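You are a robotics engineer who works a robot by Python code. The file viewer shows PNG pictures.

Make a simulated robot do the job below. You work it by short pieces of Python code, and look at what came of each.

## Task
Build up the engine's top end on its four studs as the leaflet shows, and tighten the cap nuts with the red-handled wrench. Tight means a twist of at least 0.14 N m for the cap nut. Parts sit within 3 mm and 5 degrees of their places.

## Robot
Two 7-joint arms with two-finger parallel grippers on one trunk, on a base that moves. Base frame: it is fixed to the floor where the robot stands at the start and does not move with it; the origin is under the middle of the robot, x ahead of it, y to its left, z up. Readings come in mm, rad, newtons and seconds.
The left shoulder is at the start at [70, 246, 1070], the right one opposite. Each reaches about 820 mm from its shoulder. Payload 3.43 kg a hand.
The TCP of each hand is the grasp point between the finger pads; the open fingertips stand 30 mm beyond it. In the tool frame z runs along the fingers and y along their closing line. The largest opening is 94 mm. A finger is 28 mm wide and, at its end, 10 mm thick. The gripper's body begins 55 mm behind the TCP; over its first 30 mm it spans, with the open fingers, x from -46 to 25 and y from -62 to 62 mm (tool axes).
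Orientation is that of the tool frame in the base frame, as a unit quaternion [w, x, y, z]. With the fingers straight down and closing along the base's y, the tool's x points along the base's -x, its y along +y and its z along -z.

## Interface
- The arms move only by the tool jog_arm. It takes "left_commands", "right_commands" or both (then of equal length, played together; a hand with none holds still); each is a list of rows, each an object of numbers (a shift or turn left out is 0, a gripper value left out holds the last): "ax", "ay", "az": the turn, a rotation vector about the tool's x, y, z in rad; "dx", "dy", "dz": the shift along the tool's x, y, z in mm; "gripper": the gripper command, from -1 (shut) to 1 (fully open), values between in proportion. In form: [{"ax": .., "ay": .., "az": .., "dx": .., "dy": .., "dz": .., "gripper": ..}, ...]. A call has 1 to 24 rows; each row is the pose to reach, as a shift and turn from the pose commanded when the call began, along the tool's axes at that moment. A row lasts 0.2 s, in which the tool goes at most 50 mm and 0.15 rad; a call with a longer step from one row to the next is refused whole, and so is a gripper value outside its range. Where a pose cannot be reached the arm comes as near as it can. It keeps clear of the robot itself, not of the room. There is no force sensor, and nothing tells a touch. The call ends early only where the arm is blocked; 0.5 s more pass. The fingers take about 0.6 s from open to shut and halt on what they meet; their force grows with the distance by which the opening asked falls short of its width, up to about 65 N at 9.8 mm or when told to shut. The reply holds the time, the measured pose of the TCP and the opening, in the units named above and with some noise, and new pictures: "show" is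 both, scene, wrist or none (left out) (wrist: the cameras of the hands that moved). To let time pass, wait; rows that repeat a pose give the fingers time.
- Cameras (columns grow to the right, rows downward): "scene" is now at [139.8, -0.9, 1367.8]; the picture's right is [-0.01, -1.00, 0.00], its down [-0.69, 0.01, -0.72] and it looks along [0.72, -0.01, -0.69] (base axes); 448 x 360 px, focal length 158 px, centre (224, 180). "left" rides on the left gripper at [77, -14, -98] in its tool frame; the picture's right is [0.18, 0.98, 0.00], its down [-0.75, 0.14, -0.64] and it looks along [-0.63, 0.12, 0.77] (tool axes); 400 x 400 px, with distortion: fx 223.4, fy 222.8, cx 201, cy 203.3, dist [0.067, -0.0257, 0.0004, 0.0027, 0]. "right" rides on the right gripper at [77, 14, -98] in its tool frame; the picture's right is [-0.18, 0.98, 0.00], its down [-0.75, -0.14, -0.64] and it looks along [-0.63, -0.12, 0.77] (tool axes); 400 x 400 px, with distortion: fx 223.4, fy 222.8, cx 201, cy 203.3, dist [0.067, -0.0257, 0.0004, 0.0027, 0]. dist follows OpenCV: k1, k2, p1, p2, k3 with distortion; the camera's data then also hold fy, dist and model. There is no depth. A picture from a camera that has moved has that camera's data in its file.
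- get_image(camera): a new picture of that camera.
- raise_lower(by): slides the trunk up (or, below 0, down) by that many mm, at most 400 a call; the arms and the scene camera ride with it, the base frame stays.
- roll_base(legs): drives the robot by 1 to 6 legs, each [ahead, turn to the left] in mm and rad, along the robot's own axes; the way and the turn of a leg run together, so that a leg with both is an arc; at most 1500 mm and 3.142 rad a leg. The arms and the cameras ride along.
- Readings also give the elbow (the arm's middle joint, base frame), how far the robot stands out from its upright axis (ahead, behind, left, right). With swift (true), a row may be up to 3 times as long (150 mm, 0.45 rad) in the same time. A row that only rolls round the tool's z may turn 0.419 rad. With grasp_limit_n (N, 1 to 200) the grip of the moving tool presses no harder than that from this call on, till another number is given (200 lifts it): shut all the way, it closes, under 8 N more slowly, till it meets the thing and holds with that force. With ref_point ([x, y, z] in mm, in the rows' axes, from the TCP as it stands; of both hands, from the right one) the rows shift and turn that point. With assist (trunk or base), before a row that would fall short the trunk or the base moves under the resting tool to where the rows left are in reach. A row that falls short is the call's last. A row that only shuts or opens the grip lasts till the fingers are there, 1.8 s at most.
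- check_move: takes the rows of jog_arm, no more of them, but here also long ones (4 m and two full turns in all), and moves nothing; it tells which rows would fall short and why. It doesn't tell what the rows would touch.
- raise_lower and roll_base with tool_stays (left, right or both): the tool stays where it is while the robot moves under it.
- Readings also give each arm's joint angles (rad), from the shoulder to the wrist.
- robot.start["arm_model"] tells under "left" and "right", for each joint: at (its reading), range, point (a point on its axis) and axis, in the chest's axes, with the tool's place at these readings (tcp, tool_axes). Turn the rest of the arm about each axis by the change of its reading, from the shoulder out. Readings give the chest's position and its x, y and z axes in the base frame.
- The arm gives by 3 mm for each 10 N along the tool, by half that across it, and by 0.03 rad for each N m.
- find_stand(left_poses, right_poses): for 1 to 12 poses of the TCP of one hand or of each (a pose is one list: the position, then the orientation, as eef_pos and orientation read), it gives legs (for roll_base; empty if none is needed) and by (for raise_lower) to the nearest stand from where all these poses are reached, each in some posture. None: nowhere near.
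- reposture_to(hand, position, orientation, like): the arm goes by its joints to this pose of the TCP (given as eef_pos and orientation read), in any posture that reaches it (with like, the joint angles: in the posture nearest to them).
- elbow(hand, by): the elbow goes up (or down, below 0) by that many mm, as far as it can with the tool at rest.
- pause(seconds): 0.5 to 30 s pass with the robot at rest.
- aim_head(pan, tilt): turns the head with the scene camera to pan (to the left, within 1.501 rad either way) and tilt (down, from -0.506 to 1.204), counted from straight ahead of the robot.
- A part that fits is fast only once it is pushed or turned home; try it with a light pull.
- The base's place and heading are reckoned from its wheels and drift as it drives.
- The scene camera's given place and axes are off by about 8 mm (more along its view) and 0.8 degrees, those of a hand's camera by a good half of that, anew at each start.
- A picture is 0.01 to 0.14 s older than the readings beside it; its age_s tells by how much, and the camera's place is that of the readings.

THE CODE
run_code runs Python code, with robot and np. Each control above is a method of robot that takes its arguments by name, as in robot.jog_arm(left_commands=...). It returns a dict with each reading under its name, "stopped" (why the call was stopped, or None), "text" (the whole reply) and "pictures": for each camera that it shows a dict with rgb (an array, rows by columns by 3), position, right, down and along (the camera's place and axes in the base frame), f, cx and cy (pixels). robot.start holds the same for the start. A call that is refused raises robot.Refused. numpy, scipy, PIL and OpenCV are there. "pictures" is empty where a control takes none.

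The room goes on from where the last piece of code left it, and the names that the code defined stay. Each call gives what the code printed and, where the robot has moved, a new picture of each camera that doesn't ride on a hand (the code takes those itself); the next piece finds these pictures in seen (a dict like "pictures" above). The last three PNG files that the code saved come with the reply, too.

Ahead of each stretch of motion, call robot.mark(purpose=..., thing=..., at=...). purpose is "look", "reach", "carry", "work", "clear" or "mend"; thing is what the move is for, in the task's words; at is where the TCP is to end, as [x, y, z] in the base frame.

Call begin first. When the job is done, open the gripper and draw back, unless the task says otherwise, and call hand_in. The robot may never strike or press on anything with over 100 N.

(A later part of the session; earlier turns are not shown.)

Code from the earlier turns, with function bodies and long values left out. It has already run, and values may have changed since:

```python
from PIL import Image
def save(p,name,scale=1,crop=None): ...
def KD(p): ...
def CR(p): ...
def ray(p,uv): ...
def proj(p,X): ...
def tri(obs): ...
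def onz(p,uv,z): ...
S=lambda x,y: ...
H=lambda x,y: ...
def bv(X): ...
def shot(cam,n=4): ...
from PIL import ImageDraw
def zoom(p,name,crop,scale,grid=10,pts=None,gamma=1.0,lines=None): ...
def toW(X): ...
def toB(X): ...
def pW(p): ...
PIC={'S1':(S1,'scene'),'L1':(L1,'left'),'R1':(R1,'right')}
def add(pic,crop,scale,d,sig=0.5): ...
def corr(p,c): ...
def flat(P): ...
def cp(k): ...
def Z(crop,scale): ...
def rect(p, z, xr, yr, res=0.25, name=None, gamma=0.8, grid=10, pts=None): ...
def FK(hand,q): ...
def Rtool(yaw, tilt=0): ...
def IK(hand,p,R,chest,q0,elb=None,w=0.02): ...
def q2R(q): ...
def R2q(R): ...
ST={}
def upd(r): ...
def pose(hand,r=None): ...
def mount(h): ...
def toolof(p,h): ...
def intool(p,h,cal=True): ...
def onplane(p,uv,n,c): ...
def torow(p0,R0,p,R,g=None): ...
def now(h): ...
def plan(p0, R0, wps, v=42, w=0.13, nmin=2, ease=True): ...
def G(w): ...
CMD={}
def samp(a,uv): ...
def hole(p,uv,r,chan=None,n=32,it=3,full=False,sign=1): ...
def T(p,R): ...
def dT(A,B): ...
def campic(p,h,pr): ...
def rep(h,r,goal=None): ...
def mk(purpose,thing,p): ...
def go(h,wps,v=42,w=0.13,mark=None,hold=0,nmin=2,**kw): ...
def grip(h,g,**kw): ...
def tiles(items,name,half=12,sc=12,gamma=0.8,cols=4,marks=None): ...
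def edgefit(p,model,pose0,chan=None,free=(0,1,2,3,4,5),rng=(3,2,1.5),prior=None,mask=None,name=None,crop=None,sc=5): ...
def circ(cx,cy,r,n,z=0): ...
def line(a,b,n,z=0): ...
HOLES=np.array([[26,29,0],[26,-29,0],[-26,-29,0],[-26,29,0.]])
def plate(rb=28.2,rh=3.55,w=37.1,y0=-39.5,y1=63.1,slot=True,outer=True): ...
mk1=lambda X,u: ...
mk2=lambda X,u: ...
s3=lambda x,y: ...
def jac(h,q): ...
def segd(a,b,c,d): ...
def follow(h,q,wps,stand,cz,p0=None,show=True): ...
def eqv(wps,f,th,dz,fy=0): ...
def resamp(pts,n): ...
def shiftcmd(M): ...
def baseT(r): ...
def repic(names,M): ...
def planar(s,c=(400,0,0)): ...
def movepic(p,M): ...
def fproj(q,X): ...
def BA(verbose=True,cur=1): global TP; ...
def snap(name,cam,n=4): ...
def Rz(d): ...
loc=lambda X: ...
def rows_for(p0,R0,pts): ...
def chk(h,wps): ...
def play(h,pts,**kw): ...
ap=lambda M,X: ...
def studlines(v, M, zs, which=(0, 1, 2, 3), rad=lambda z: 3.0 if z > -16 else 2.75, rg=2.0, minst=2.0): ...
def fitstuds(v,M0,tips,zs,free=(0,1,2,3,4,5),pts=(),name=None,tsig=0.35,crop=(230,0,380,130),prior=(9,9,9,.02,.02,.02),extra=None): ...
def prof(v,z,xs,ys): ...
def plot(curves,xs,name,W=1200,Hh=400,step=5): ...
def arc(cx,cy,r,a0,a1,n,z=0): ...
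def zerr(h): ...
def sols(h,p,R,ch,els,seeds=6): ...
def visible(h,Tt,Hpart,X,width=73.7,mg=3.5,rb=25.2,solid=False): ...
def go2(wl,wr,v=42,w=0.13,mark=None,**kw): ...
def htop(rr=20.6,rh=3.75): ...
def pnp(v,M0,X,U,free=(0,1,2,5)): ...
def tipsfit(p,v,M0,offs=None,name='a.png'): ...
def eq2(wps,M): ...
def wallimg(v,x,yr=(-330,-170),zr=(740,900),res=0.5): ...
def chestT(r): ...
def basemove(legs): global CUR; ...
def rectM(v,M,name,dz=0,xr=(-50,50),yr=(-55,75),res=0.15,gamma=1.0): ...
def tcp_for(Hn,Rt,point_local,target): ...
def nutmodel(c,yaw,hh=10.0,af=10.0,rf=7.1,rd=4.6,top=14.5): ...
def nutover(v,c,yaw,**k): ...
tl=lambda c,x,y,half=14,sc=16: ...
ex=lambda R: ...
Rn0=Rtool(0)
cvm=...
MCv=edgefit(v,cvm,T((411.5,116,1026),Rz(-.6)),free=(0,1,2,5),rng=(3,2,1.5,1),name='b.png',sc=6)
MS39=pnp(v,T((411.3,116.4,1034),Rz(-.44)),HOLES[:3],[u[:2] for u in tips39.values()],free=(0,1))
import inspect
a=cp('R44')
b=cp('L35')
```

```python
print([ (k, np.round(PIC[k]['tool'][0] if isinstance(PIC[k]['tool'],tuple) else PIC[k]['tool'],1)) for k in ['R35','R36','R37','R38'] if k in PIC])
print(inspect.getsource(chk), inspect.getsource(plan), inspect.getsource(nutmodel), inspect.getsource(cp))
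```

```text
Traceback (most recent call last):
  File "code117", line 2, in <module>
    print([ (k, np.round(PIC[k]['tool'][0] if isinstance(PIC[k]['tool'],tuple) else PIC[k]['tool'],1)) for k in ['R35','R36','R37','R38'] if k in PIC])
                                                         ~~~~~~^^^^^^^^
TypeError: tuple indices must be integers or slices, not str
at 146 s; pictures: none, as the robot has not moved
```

```python
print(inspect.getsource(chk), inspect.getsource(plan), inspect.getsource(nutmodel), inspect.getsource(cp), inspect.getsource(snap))
for k in ['R34','R35','R36','R37','R38']:
    if k in PIC:
        v=cp(k); print(k, v['tool'] if not isinstance(v['tool'],tuple) else (v['tool'][0], np.degrees(np.arctan2(v['tool'][1][1,0],v['tool'][1][0,0]))))
```

```text
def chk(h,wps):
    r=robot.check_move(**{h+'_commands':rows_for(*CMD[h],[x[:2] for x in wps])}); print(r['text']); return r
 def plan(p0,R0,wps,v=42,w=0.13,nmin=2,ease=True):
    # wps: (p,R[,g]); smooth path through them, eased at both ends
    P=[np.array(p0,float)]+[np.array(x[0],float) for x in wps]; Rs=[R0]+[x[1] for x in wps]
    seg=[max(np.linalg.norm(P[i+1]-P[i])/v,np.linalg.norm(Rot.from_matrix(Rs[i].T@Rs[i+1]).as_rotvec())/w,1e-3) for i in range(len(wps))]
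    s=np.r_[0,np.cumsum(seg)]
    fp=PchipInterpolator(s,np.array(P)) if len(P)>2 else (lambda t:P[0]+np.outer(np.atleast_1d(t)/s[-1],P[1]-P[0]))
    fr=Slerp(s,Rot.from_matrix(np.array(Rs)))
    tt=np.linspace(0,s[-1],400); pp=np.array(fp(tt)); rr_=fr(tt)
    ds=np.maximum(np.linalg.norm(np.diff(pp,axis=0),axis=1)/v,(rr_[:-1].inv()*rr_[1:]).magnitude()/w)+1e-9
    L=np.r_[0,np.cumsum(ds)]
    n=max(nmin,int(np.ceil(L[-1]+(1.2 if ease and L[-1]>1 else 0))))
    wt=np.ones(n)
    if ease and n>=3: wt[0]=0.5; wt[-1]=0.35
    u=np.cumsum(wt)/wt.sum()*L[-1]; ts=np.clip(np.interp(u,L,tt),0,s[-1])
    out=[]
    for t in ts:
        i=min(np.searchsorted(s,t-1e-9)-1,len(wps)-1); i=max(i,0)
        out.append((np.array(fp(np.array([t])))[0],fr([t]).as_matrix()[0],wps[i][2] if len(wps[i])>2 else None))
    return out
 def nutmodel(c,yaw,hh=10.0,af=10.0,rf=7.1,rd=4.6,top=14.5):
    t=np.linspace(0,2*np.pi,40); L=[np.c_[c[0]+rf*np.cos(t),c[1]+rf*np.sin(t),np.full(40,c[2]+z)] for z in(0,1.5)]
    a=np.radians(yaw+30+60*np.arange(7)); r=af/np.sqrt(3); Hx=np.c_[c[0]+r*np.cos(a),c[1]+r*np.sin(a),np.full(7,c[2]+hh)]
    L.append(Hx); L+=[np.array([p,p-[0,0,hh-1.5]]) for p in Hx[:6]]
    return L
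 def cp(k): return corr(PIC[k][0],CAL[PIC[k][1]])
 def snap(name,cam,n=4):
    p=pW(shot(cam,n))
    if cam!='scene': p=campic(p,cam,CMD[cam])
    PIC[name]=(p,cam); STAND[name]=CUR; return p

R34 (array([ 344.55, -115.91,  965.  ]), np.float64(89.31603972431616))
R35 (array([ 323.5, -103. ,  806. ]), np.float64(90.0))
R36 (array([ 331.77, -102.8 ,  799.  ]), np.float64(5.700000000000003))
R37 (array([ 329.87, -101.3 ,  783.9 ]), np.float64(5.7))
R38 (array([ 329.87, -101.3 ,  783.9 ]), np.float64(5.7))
at 146 s; pictures: none, as the robot has not moved
```

```python
v=cp('R36')
P=np.array([[322.5,-135.3,750],[312,-158,750],[320.5,-194,750],[312.5,-123,750],[312.5,-123,754],[312.5,-88,750],[312.5,-88,754],[312.5,-192,750]])
print(fproj(v,P))
zoom(v,'a.png',(150,110,350,230),5,gamma=0.7,pts=fproj(v,P))
v=cp('R35')
print(fproj(v,P))
zoom(v,'b.png',(140,130,260,250),7,gamma=0.7,pts=fproj(v,P))
```

```text
[[242.02 160.73]
 [271.89 170.2 ]
 [324.93 155.5 ]
 [225.61 173.63]
 [226.07 176.45]
 [180.87 177.35]
 [180.53 180.2 ]
 [319.17 165.48]]
[[203.78 184.05]
 [197.05 205.98]
 [212.61 231.36]
 [188.88 173.81]
 [188.69 176.51]
 [177.7  132.5 ]
 [177.27 134.8 ]
 [204.42 231.08]]
at 146 s; pictures: a.png, b.png
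```

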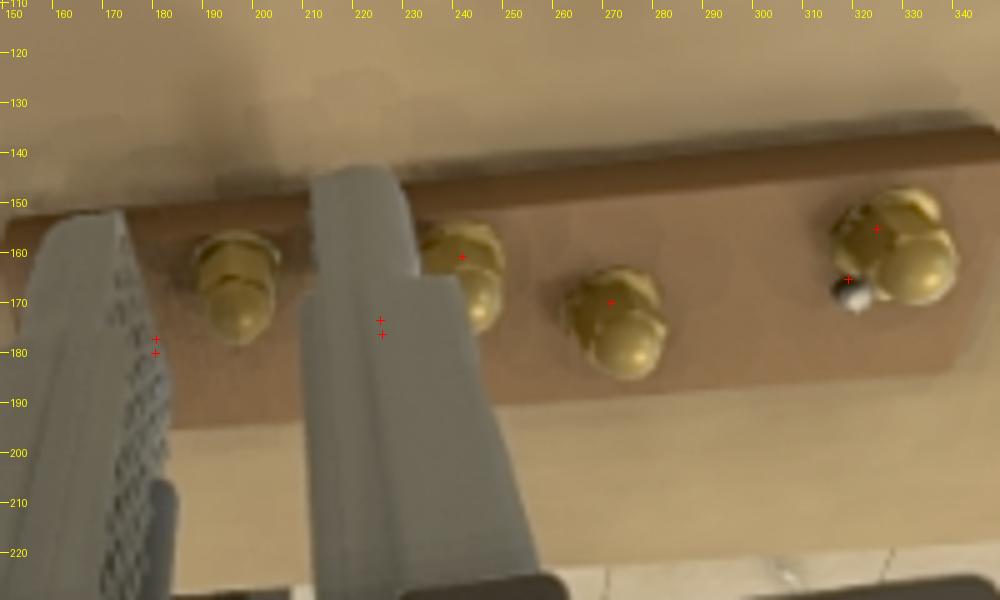

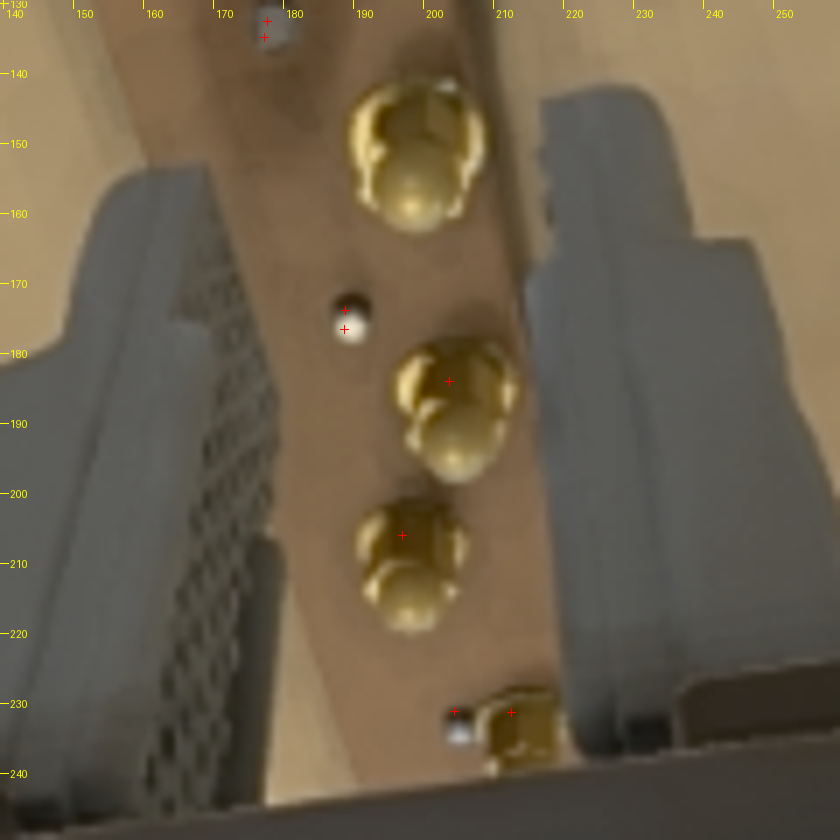

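```python
def nutpose(c,yaw,off,z):
    R=Rtool(yaw); p=np.array([c[0],c[1],0.])-off*R[:,0]; p[2]=z; return p,R
p3,R3=nutpose((312,-158),25,7,800)
wps=[(np.array([443.0,145.0,1086.0]),Rn0),(np.array([425,70,1098.]),Rtool(4)),(np.array([362,-70,1070.]),Rtool(14),G(21)),(np.array([312,-155,880.]),Rtool(24)),(p3,R3)]
chk('right',wps)
```

```text
every row is in reach
at 146 s; pictures: scene
```

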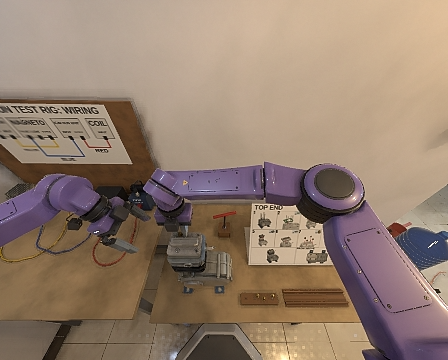

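```python
go('right',[(np.array([443.2,145.2,1084.0]),Rn0)],v=22,mark=('clear','cap nut'))
wps=[(np.array([425,70,1098.]),Rtool(4)),(np.array([362,-70,1070.]),Rtool(14)),(np.array([312,-155,880.]),Rtool(24)),(p3,R3)]
go('right',wps,mark=('reach','cap nut'))
snap('R45','right',4); snap('L36','left',6)
a=cp('R45'); b=cp('L36')
zoom(a,'a.png',(160,120,240,200),11,gamma=0.7,lines=nutover(a,(312,-158,750),55,rf=6.8))
zoom(a,'c.png',(120,100,320,220),5,gamma=0.7)
zoom(b,'b.png',(140,175,220,235),12,gamma=0.8)
```

```text
right cmd [ 443.2  145.2 1084. ] width 19.1 q [1.874, -0.075, 1.377, 1.435, 1.4, 1.688, 0.923] elbow [ 372. -180. 1317.] chest z 1237.3 stopped None
   eef-cmd [-3.34  0.37 -1.6   0.05  0.47  0.31] cam-cmd [-3.53  0.29 -0.66  0.04  0.39  0.23]
right cmd [ 305.66 -160.96  800.  ] width 19.1 q [1.468, 0.822, 0.764, 2.229, 0.579, 1.141, 0.894] elbow [ 302. -429. 1194.] chest z 1239.3 stopped None
   eef-cmd [-2.78 -2.78  1.2  -0.41  0.46  0.11] cam-cmd [-2.41 -4.76  1.09 -0.32  0.36  0.23]
at 150 s; pictures: scene, a.png, c.png, b.png
```

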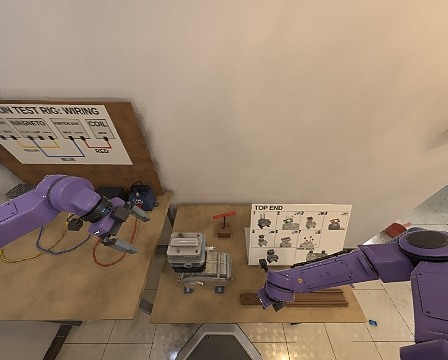

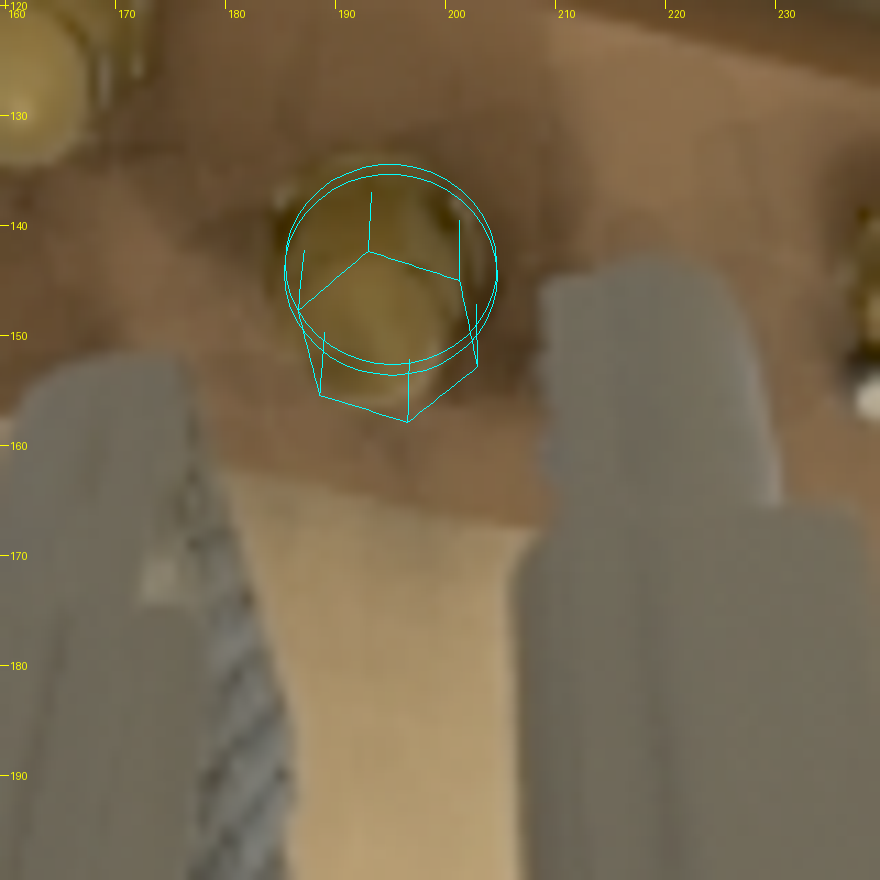

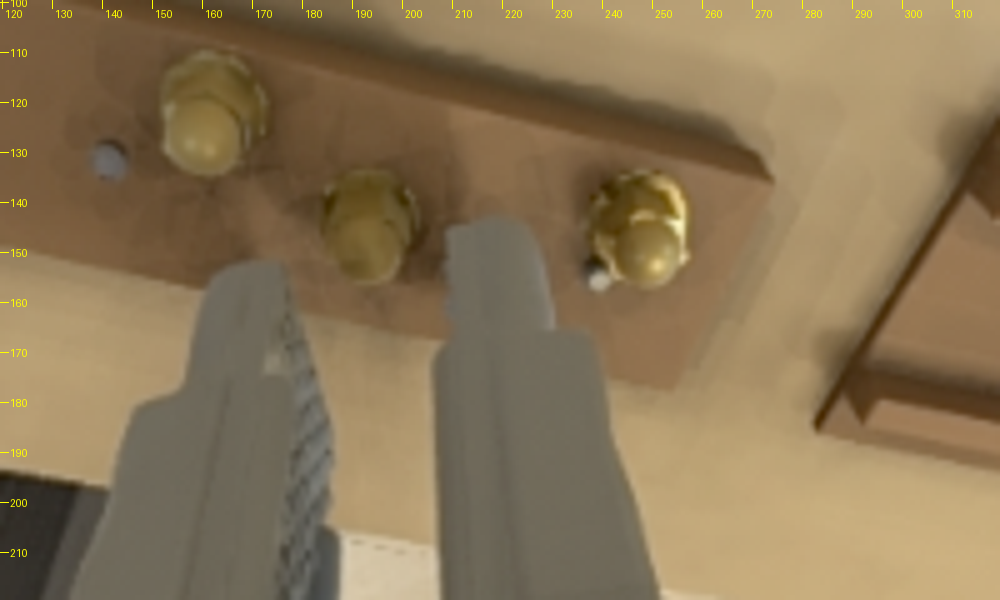

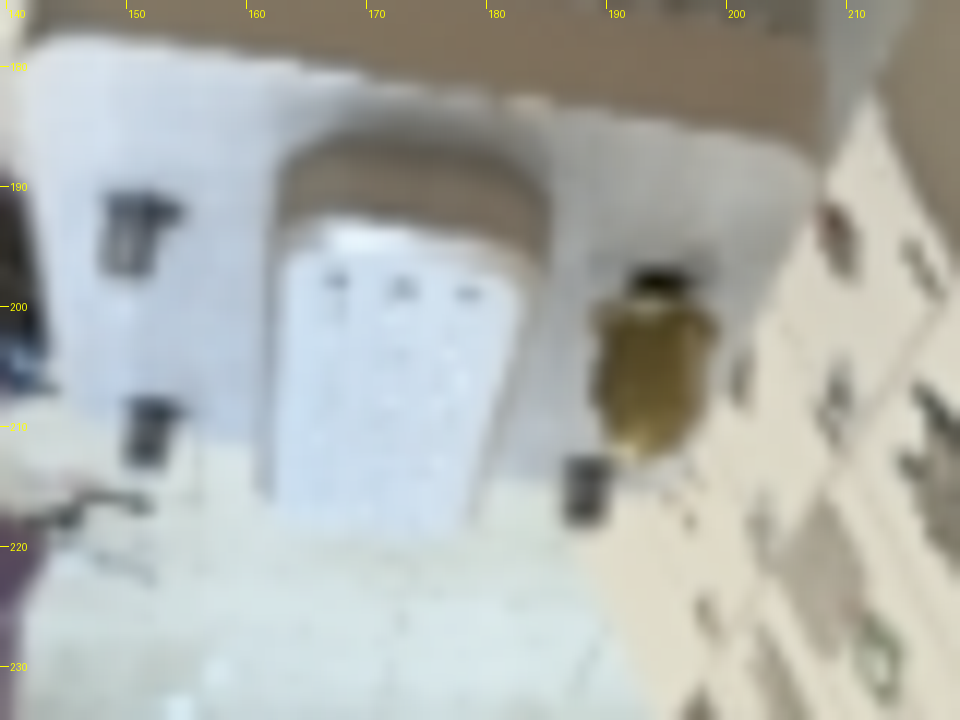

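```python
tiles([(cp('R43'),(287,160)),(cp('R44'),(287,160))],'a.png',half=16,sc=11,cols=2,gamma=0.6)
v=cp('R41')
for uv in [(277.5,185.7),(277,192.3),(276.7,198.7)]:
    print([onz(v,uv,z).round(1) for z in (1034,1036,1038)])
print(onz(v,(284.7,157.6),1034))
b=cp('L36')
for uv in [(167.5,197.8),(173,198.5),(178.5,198.9)]:
    print([onz(b,uv,z).round(1) for z in (1034,1036,1038)])
a=cp('R45')
img=a['rgb'].astype(float)[125:165,175:215]; img=np.clip((img-np.percentile(img,1))/(np.percentile(img,99.5)-np.percentile(img,1)),0,1)
Image.fromarray((img*255).astype(np.uint8)).resize((880,880),Image.BICUBIC).save('b.png')
zoom(a,'c.png',(175,125,215,165),22,gamma=0.7,lines=nutover(a,(313.3,-157.3,750),42,rf=6.8))
```

```text
[array([ 413.4,   91.3, 1034. ]), array([ 414.9,   91.9, 1036. ]), array([ 416.5,   92.4, 1038. ])]
[array([ 407.2,   91.5, 1034. ]), array([ 408.9,   92.1, 1036. ]), array([ 410.5,   92.6, 1038. ])]
[array([ 401. ,   91.6, 1034. ]), array([ 402.7,   92.2, 1036. ]), array([ 404.4,   92.7, 1038. ])]
[ 435.95   87.26 1034.  ]
[array([ 405. ,  148.3, 1034. ]), array([ 405.1,  153. , 1036. ]), array([ 405.2,  157.8, 1038. ])]
[array([ 411.3,  148.4, 1034. ]), array([ 411.3,  153.2, 1036. ]), array([ 411.3,  158. , 1038. ])]
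[array([ 417.7,  149.5, 1034. ]), array([ 417.5,  154.2, 1036. ]), array([ 417.4,  159. , 1038. ])]
at 150 s; pictures: a.png, b.png, c.png
```

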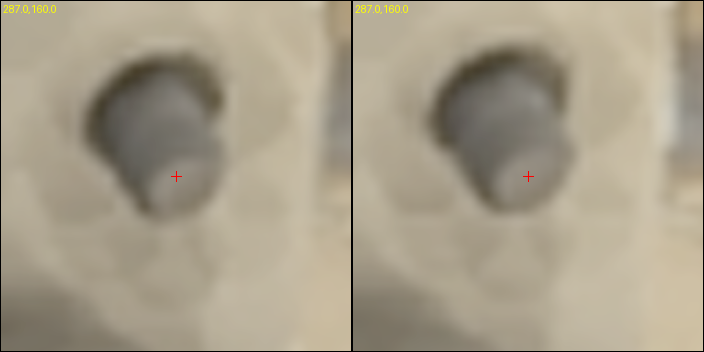

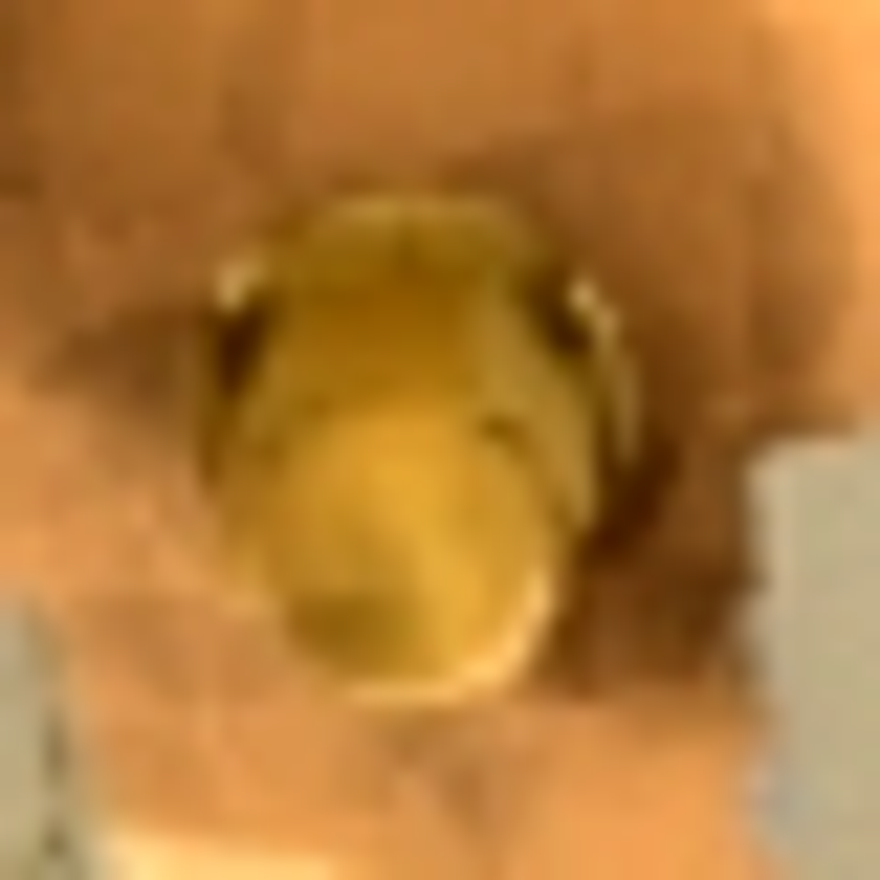

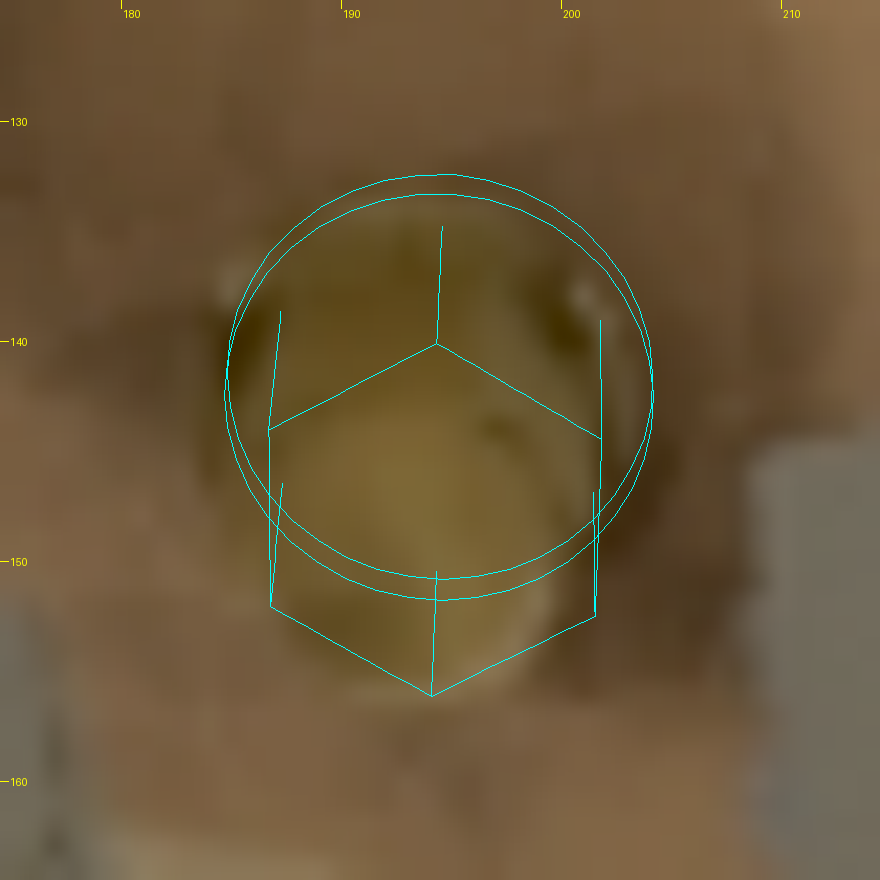

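```python
def nuttile(v,c,yaw,half=15,sc=14,over=True):
    u=fproj(v,np.array([[c[0],c[1],c[2]+6.]]))[0]; x0,y0=int(u[0])-half,int(u[1])-half
    img=v['rgb'].astype(float)[y0:y0+2*half,x0:x0+2*half]; lo,hi=np.percentile(img,1),np.percentile(img,99.5); img=np.clip((img-lo)/(hi-lo),0,1)**0.8
    im=Image.fromarray((img*255).astype(np.uint8)).resize((2*half*sc,2*half*sc),Image.BICUBIC); d=ImageDraw.Draw(im)
    if over:
        for L in nutover(v,c,yaw,rf=6.8): d.line([tuple(x) for x in (L+.5-[x0,y0])*sc],fill=(0,255,255))
    return im
def sheet(ims,cols,name):
    w,h=ims[0].size; out=Image.new('RGB',(w*cols,h*(-(-len(ims)//cols))))
    for i,m in enumerate(ims): out.paste(m,((i%cols)*w,(i//cols)*h))
    out.save(name)
it=[(cp('R45'),(312.8,-157.1,750),10),(cp('R36'),(312,-158,750),10),(cp('R35'),(312.9,-158,750),10)]
sheet([nuttile(*x,over=o,sc=12) for o in (False,True) for x in it],3,'a.png')
it=[(cp('R45'),(323,-134.5,750),32),(cp('R36'),(322.5,-135.3,750),32),(cp('R35'),(323,-135.3,750),32)]
sheet([nuttile(*x,over=o,sc=12) for o in (False,True) for x in it],3,'b.png')
it=[(cp('R45'),(321,-193,750),30),(cp('R36'),(320.5,-194,750),30),(cp('R37'),(320.5,-194,750),30)]
sheet([nuttile(*x,over=o,sc=12,half=16) for o in (False,True) for x in it],3,'c.png')
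```

```text
at 150 s; pictures: a.png, b.png, c.png
```

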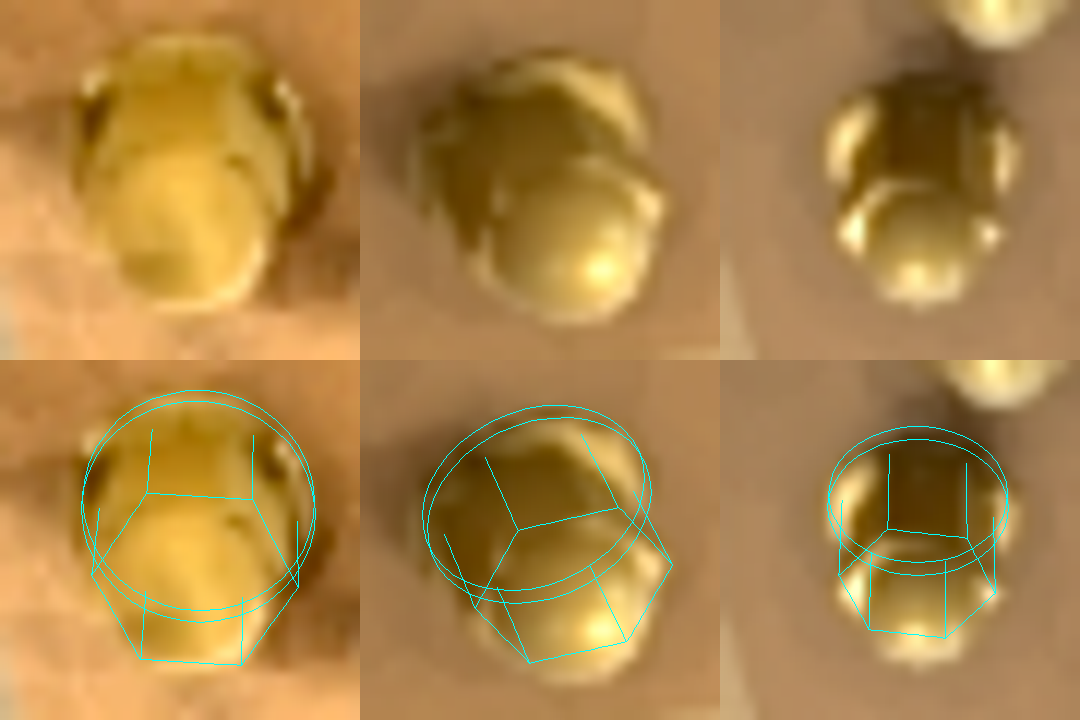

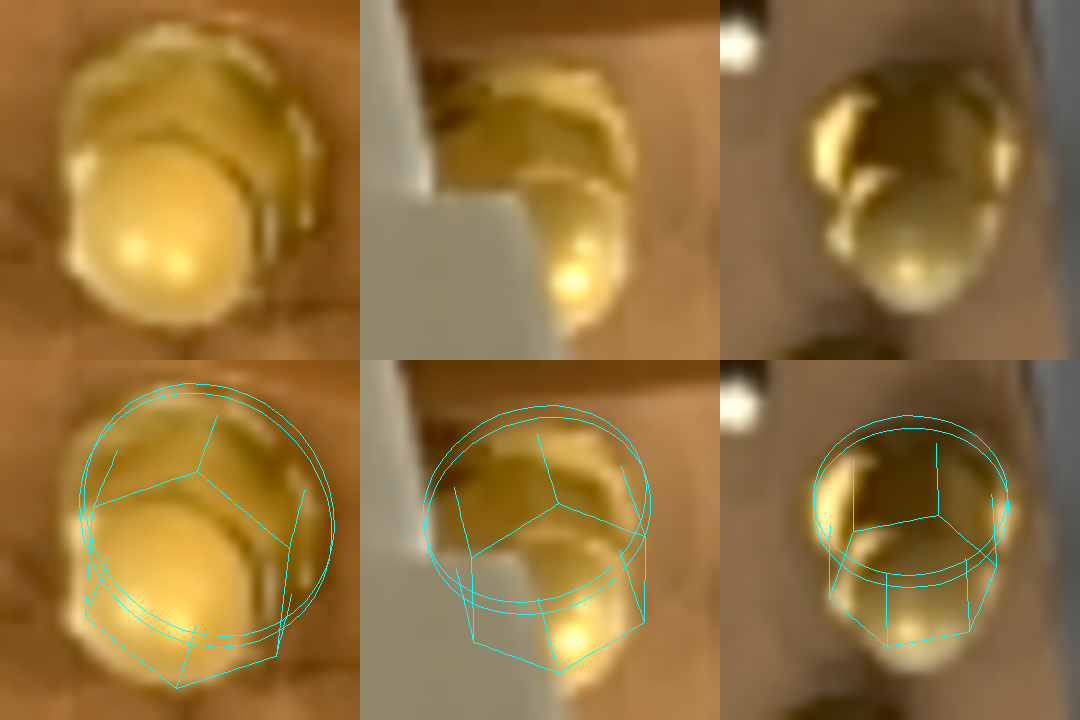

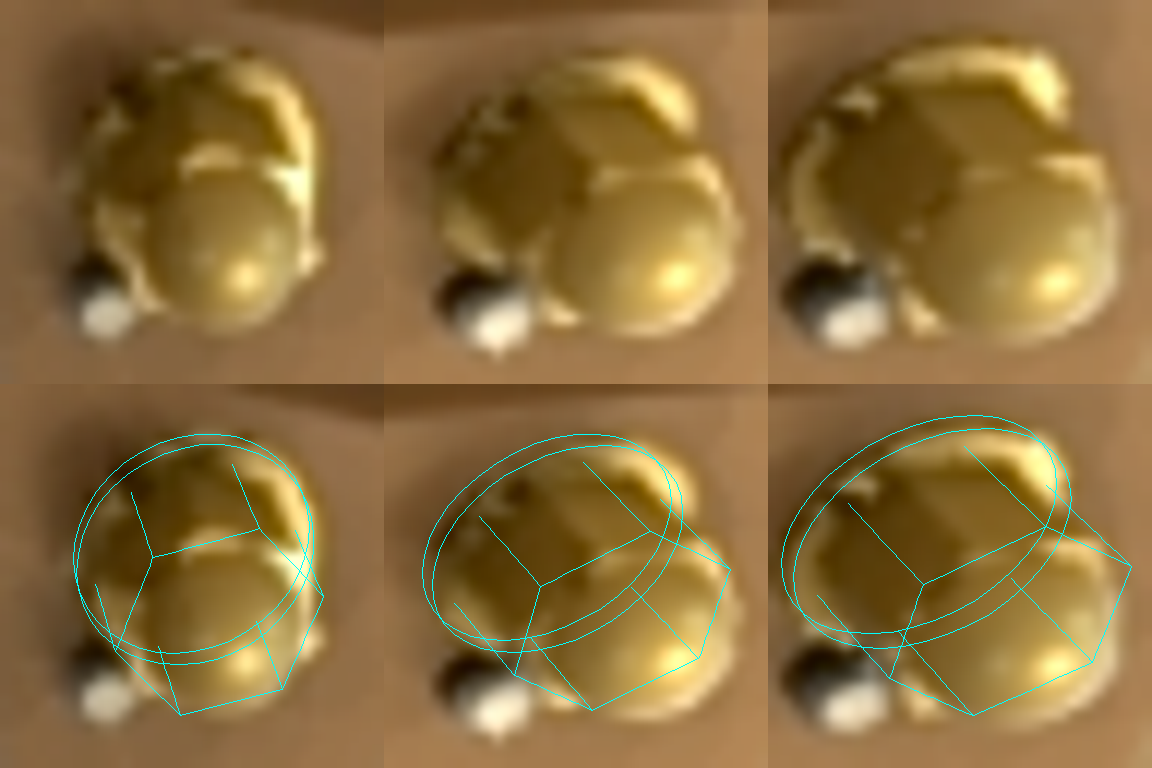

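```python
for k in ['R35','R36','R37','R38','R45']:
    v=cp(k); print(k, v['read'], v['tool'][0])
tiles([(cp('R37'),(330,175)),(cp('R36'),(320,168)),(cp('R45'),(239,155)),(cp('R45'),(141,131)),(cp('R35'),(205,234)),(cp('R35'),(190,176))],'a.png',half=10,sc=16,cols=3)
zoom(cp('R37'),'b.png',(150,110,370,230),5,gamma=0.7)
```

```text
R35 (array([ 319.51, -105.2 ,  805.19]), array([[-0.  ,  1.  , -0.01],
       [ 1.  ,  0.  , -0.  ],
       [-0.  , -0.01, -1.  ]])) [ 323.5 -103.   806. ]
R36 (array([ 328.76, -105.6 ,  797.4 ]), array([[ 0.99,  0.1 , -0.  ],
       [ 0.1 , -0.99, -0.  ],
       [-0.  ,  0.  , -1.  ]])) [ 331.77 -102.8   799.  ]
R37 (array([ 327.18, -103.06,  783.91]), array([[ 0.99,  0.1 , -0.  ],
       [ 0.1 , -0.99, -0.  ],
       [-0.  ,  0.  , -1.  ]])) [ 329.87 -101.3   783.9 ]
R38 (array([ 325.93, -103.58,  784.04]), array([[ 0.99,  0.1 , -0.  ],
       [ 0.1 , -0.99, -0.  ],
       [-0.  ,  0.  , -1.  ]])) [ 329.87 -101.3   783.9 ]
R45 (array([ 303.25, -165.72,  801.09]), array([[ 0.9 ,  0.43, -0.01],
       [ 0.43, -0.9 , -0.01],
       [-0.01,  0.  , -1.  ]])) [ 305.66 -160.96  800.  ]
at 150 s; pictures: a.png, b.png
```

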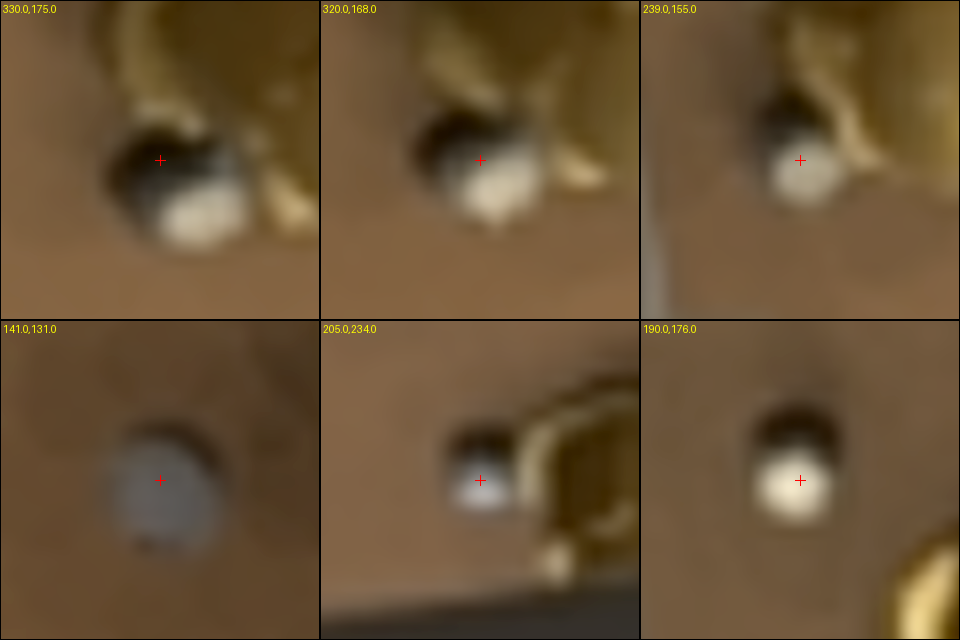

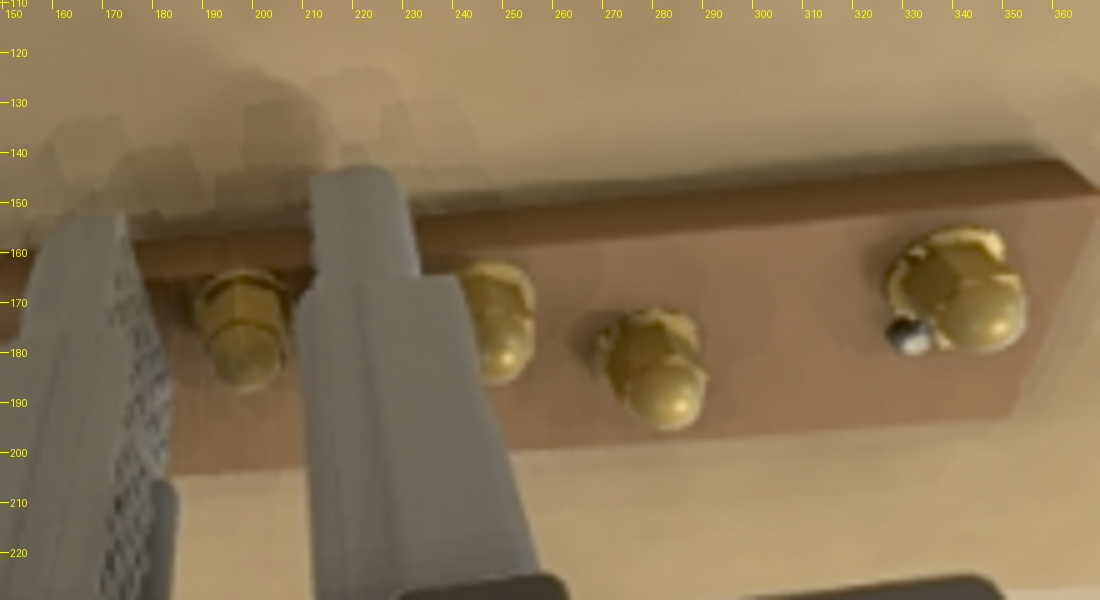

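```python
c3=np.array([312.5,-156.9,750.])
pa,Ra=nutpose(c3,43,9,797); pb,Rb=nutpose(c3,45,9,785)
go('right',[(pa,Ra),(pb,Rb)],v=10,w=0.12,mark=('reach','cap nut'))
snap('R46','right',4); a=cp('R46')
zoom(a,'a.png',(160,120,240,200),11,gamma=0.7,lines=nutover(a,c3,15,rf=6.8))
sheet([nuttile(a,c3,15,over=o,sc=14,half=16) for o in (False,True)],2,'b.png')
print(zerr('right'))
```

```text
right cmd [ 306.14 -163.26  785.  ] width 19.1 q [1.499, 0.744, 0.684, 2.182, 0.592, 1.051, 0.637] elbow [ 317. -414. 1201.] chest z 1239.3 stopped None
   eef-cmd [-1.78 -2.56  0.7  -0.39  0.44  0.17] cam-cmd [-2.2  -1.78 -0.49 -0.48  0.3   0.17]
0.10642350316209104
at 152 s; pictures: scene, a.png, b.png
```

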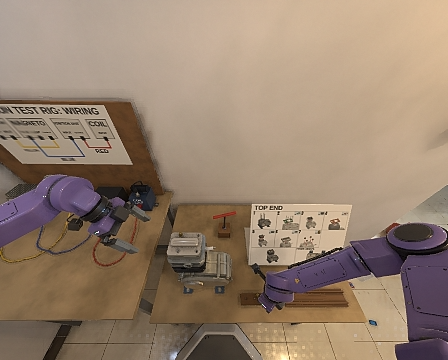

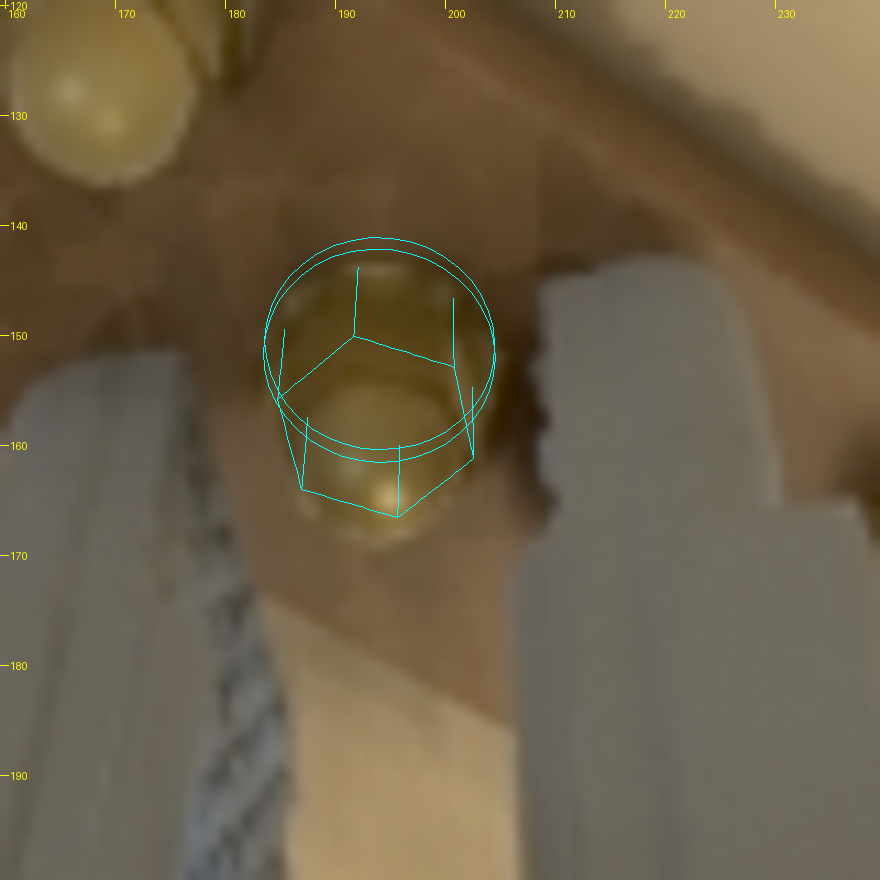

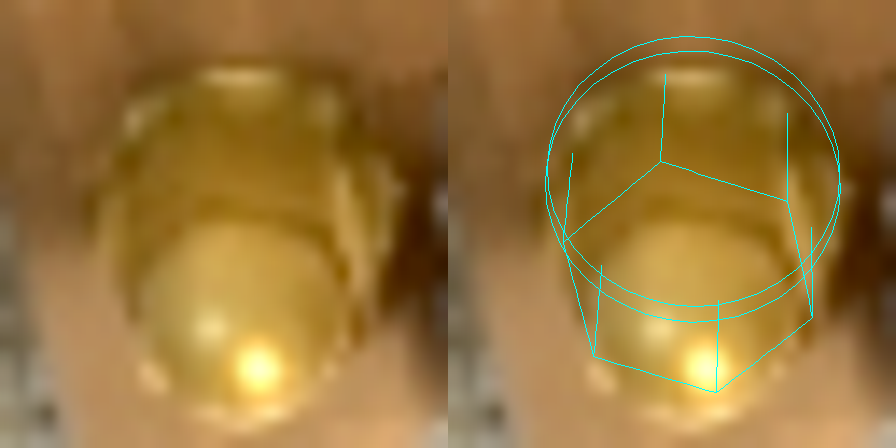

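```python
mk('reach','cap nut',pb)
grip('right',-1,grasp_limit_n=12)
print(ST['right_width'])
snap('R47','right',4); a=cp('R47')
zoom(a,'a.png',(160,120,240,200),11,gamma=0.7,lines=nutover(a,c3-0.8*Rb[:,0]+[0,0,1],15,rf=6.8))
FR=ap(MS39,HOLES)[2]; print(FR)
ph,Rh=nutpose(FR,25,8.2,1087)
wps=[(pb+[0,0,22],Rb),(np.array([318,-145,880.]),Rtool(42)),(np.array([350,-50,1072.]),Rtool(32)),(np.array([372,55,1098.]),Rtool(26)),(ph,Rh)]
chk('right',wps)
```

```text
right cmd [ 306.14 -163.26  785.  ] width 9.2 q [1.497, 0.745, 0.684, 2.18, 0.593, 1.045, 0.635] elbow [ 316. -415. 1203.] chest z 1239.3 stopped None
   eef-cmd [-1.39 -2.46  0.4  -0.23  0.4   0.17] cam-cmd [-1.77 -3.93 -0.02 -0.28  0.23  0.09]
9.2
[ 385.14   87.66 1034.  ]
every row is in reach
at 153 s; pictures: scene, a.png
```

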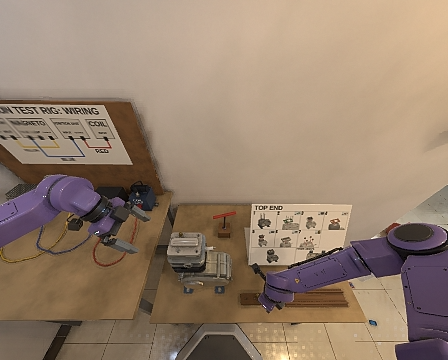

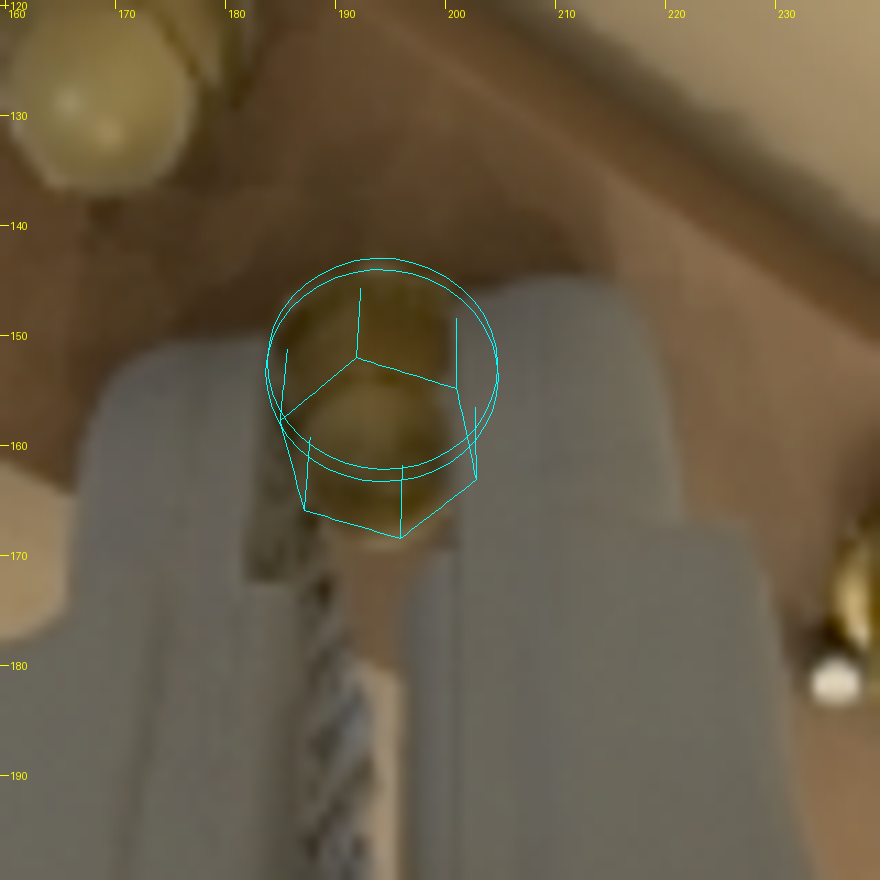

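```python
ph,Rh=nutpose(FR,25,8.2,1079)
mk('carry','cap nut',ph)
pts=plan(*CMD['right'],[(pb+[0,0,10],Rb)],v=10,nmin=2)
pts+=plan(pb+[0,0,10],Rb,[(pb+[0,0,30],Rb),(np.array([318,-145,880.]),Rtool(42)),(np.array([350,-50,1072.]),Rtool(32)),(np.array([372,62,1096.]),Rtool(26)),(ph,Rh)],v=42)
play('right',pts)
snap('R48','right',4); snap('L37','left',4); a=cp('R48'); b=cp('L37')
HN=np.array([8.1,0,34.2]); nb=ap(T(*CMD['right']),HN); print(nb,zerr('right'))
zoom(a,'a.png',(90,40,260,190),6,gamma=0.7,pts=fproj(a,ap(MS39,HOLES)),lines=nutover(a,nb,55,rf=6.8))
zoom(b,'b.png',(120,180,220,250),9,gamma=0.8)
```

```text
right cmd [ 377.71   84.2  1079.  ] width 9.2 q [1.965, 0.143, 1.354, 1.866, 1.449, 1.573, 0.721] elbow [ 366. -246. 1343.] chest z 1236.7 stopped None
   eef-cmd [-2.52 -1.26 -0.1  -0.08  0.22  0.34] cam-cmd [-3.03 -0.98 -1.26 -0.08  0.16  0.29]
[ 385.05   87.62 1044.8 ] -0.6814706711224972
at 157 s; pictures: scene, a.png, b.png
```

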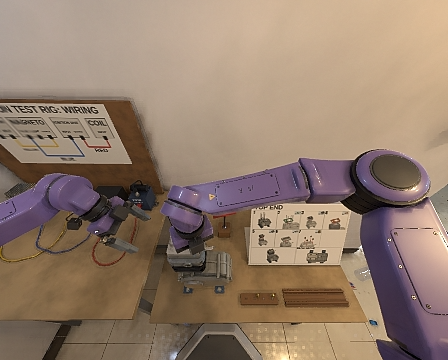

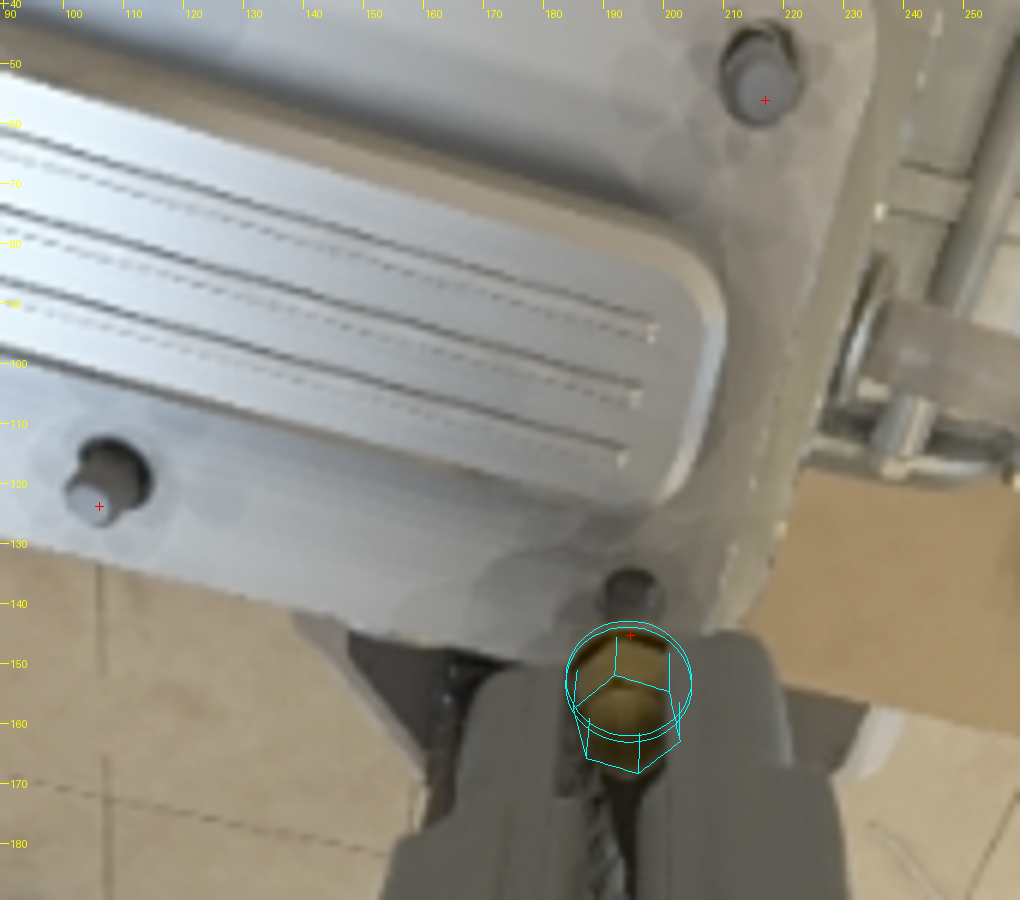

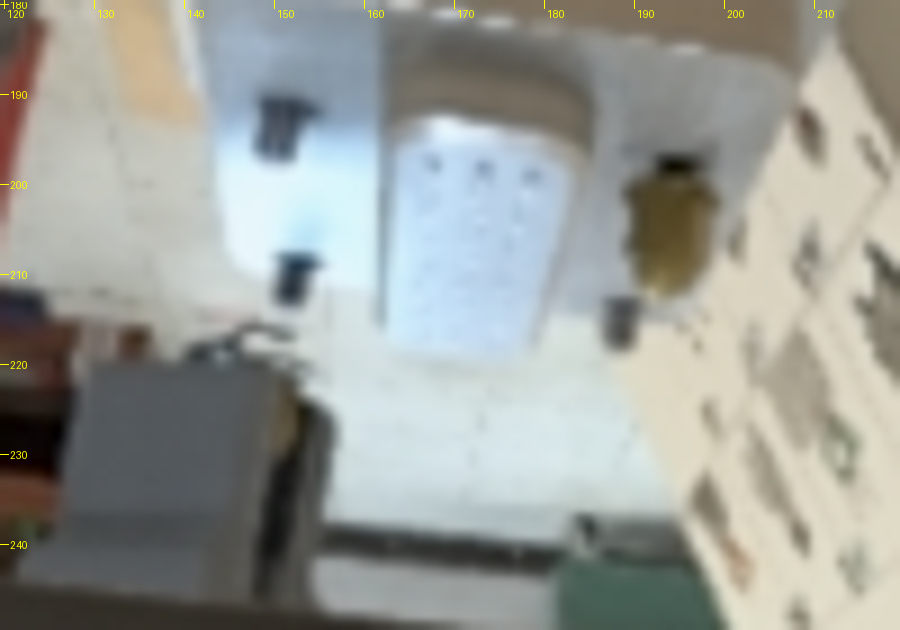

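```python
tiles([(a,(216.5,54)),(a,(104.5,123.5)),(a,(194.5,141)),(b,(151,221))],'a.png',half=12,sc=18,cols=2,gamma=0.7)
Mc=edgefit(a,cvm,MCv,free=(0,1,2,5),rng=(3,2,1.2),name='b.png',crop=(0,0,260,170),sc=4)
```

```text
edgefit n [49] med res px 0.11 pos [ 412.42  117.1  1026.2 ] rot [ 0.    0.   -0.62]
at 157 s; pictures: a.png, b.png
```

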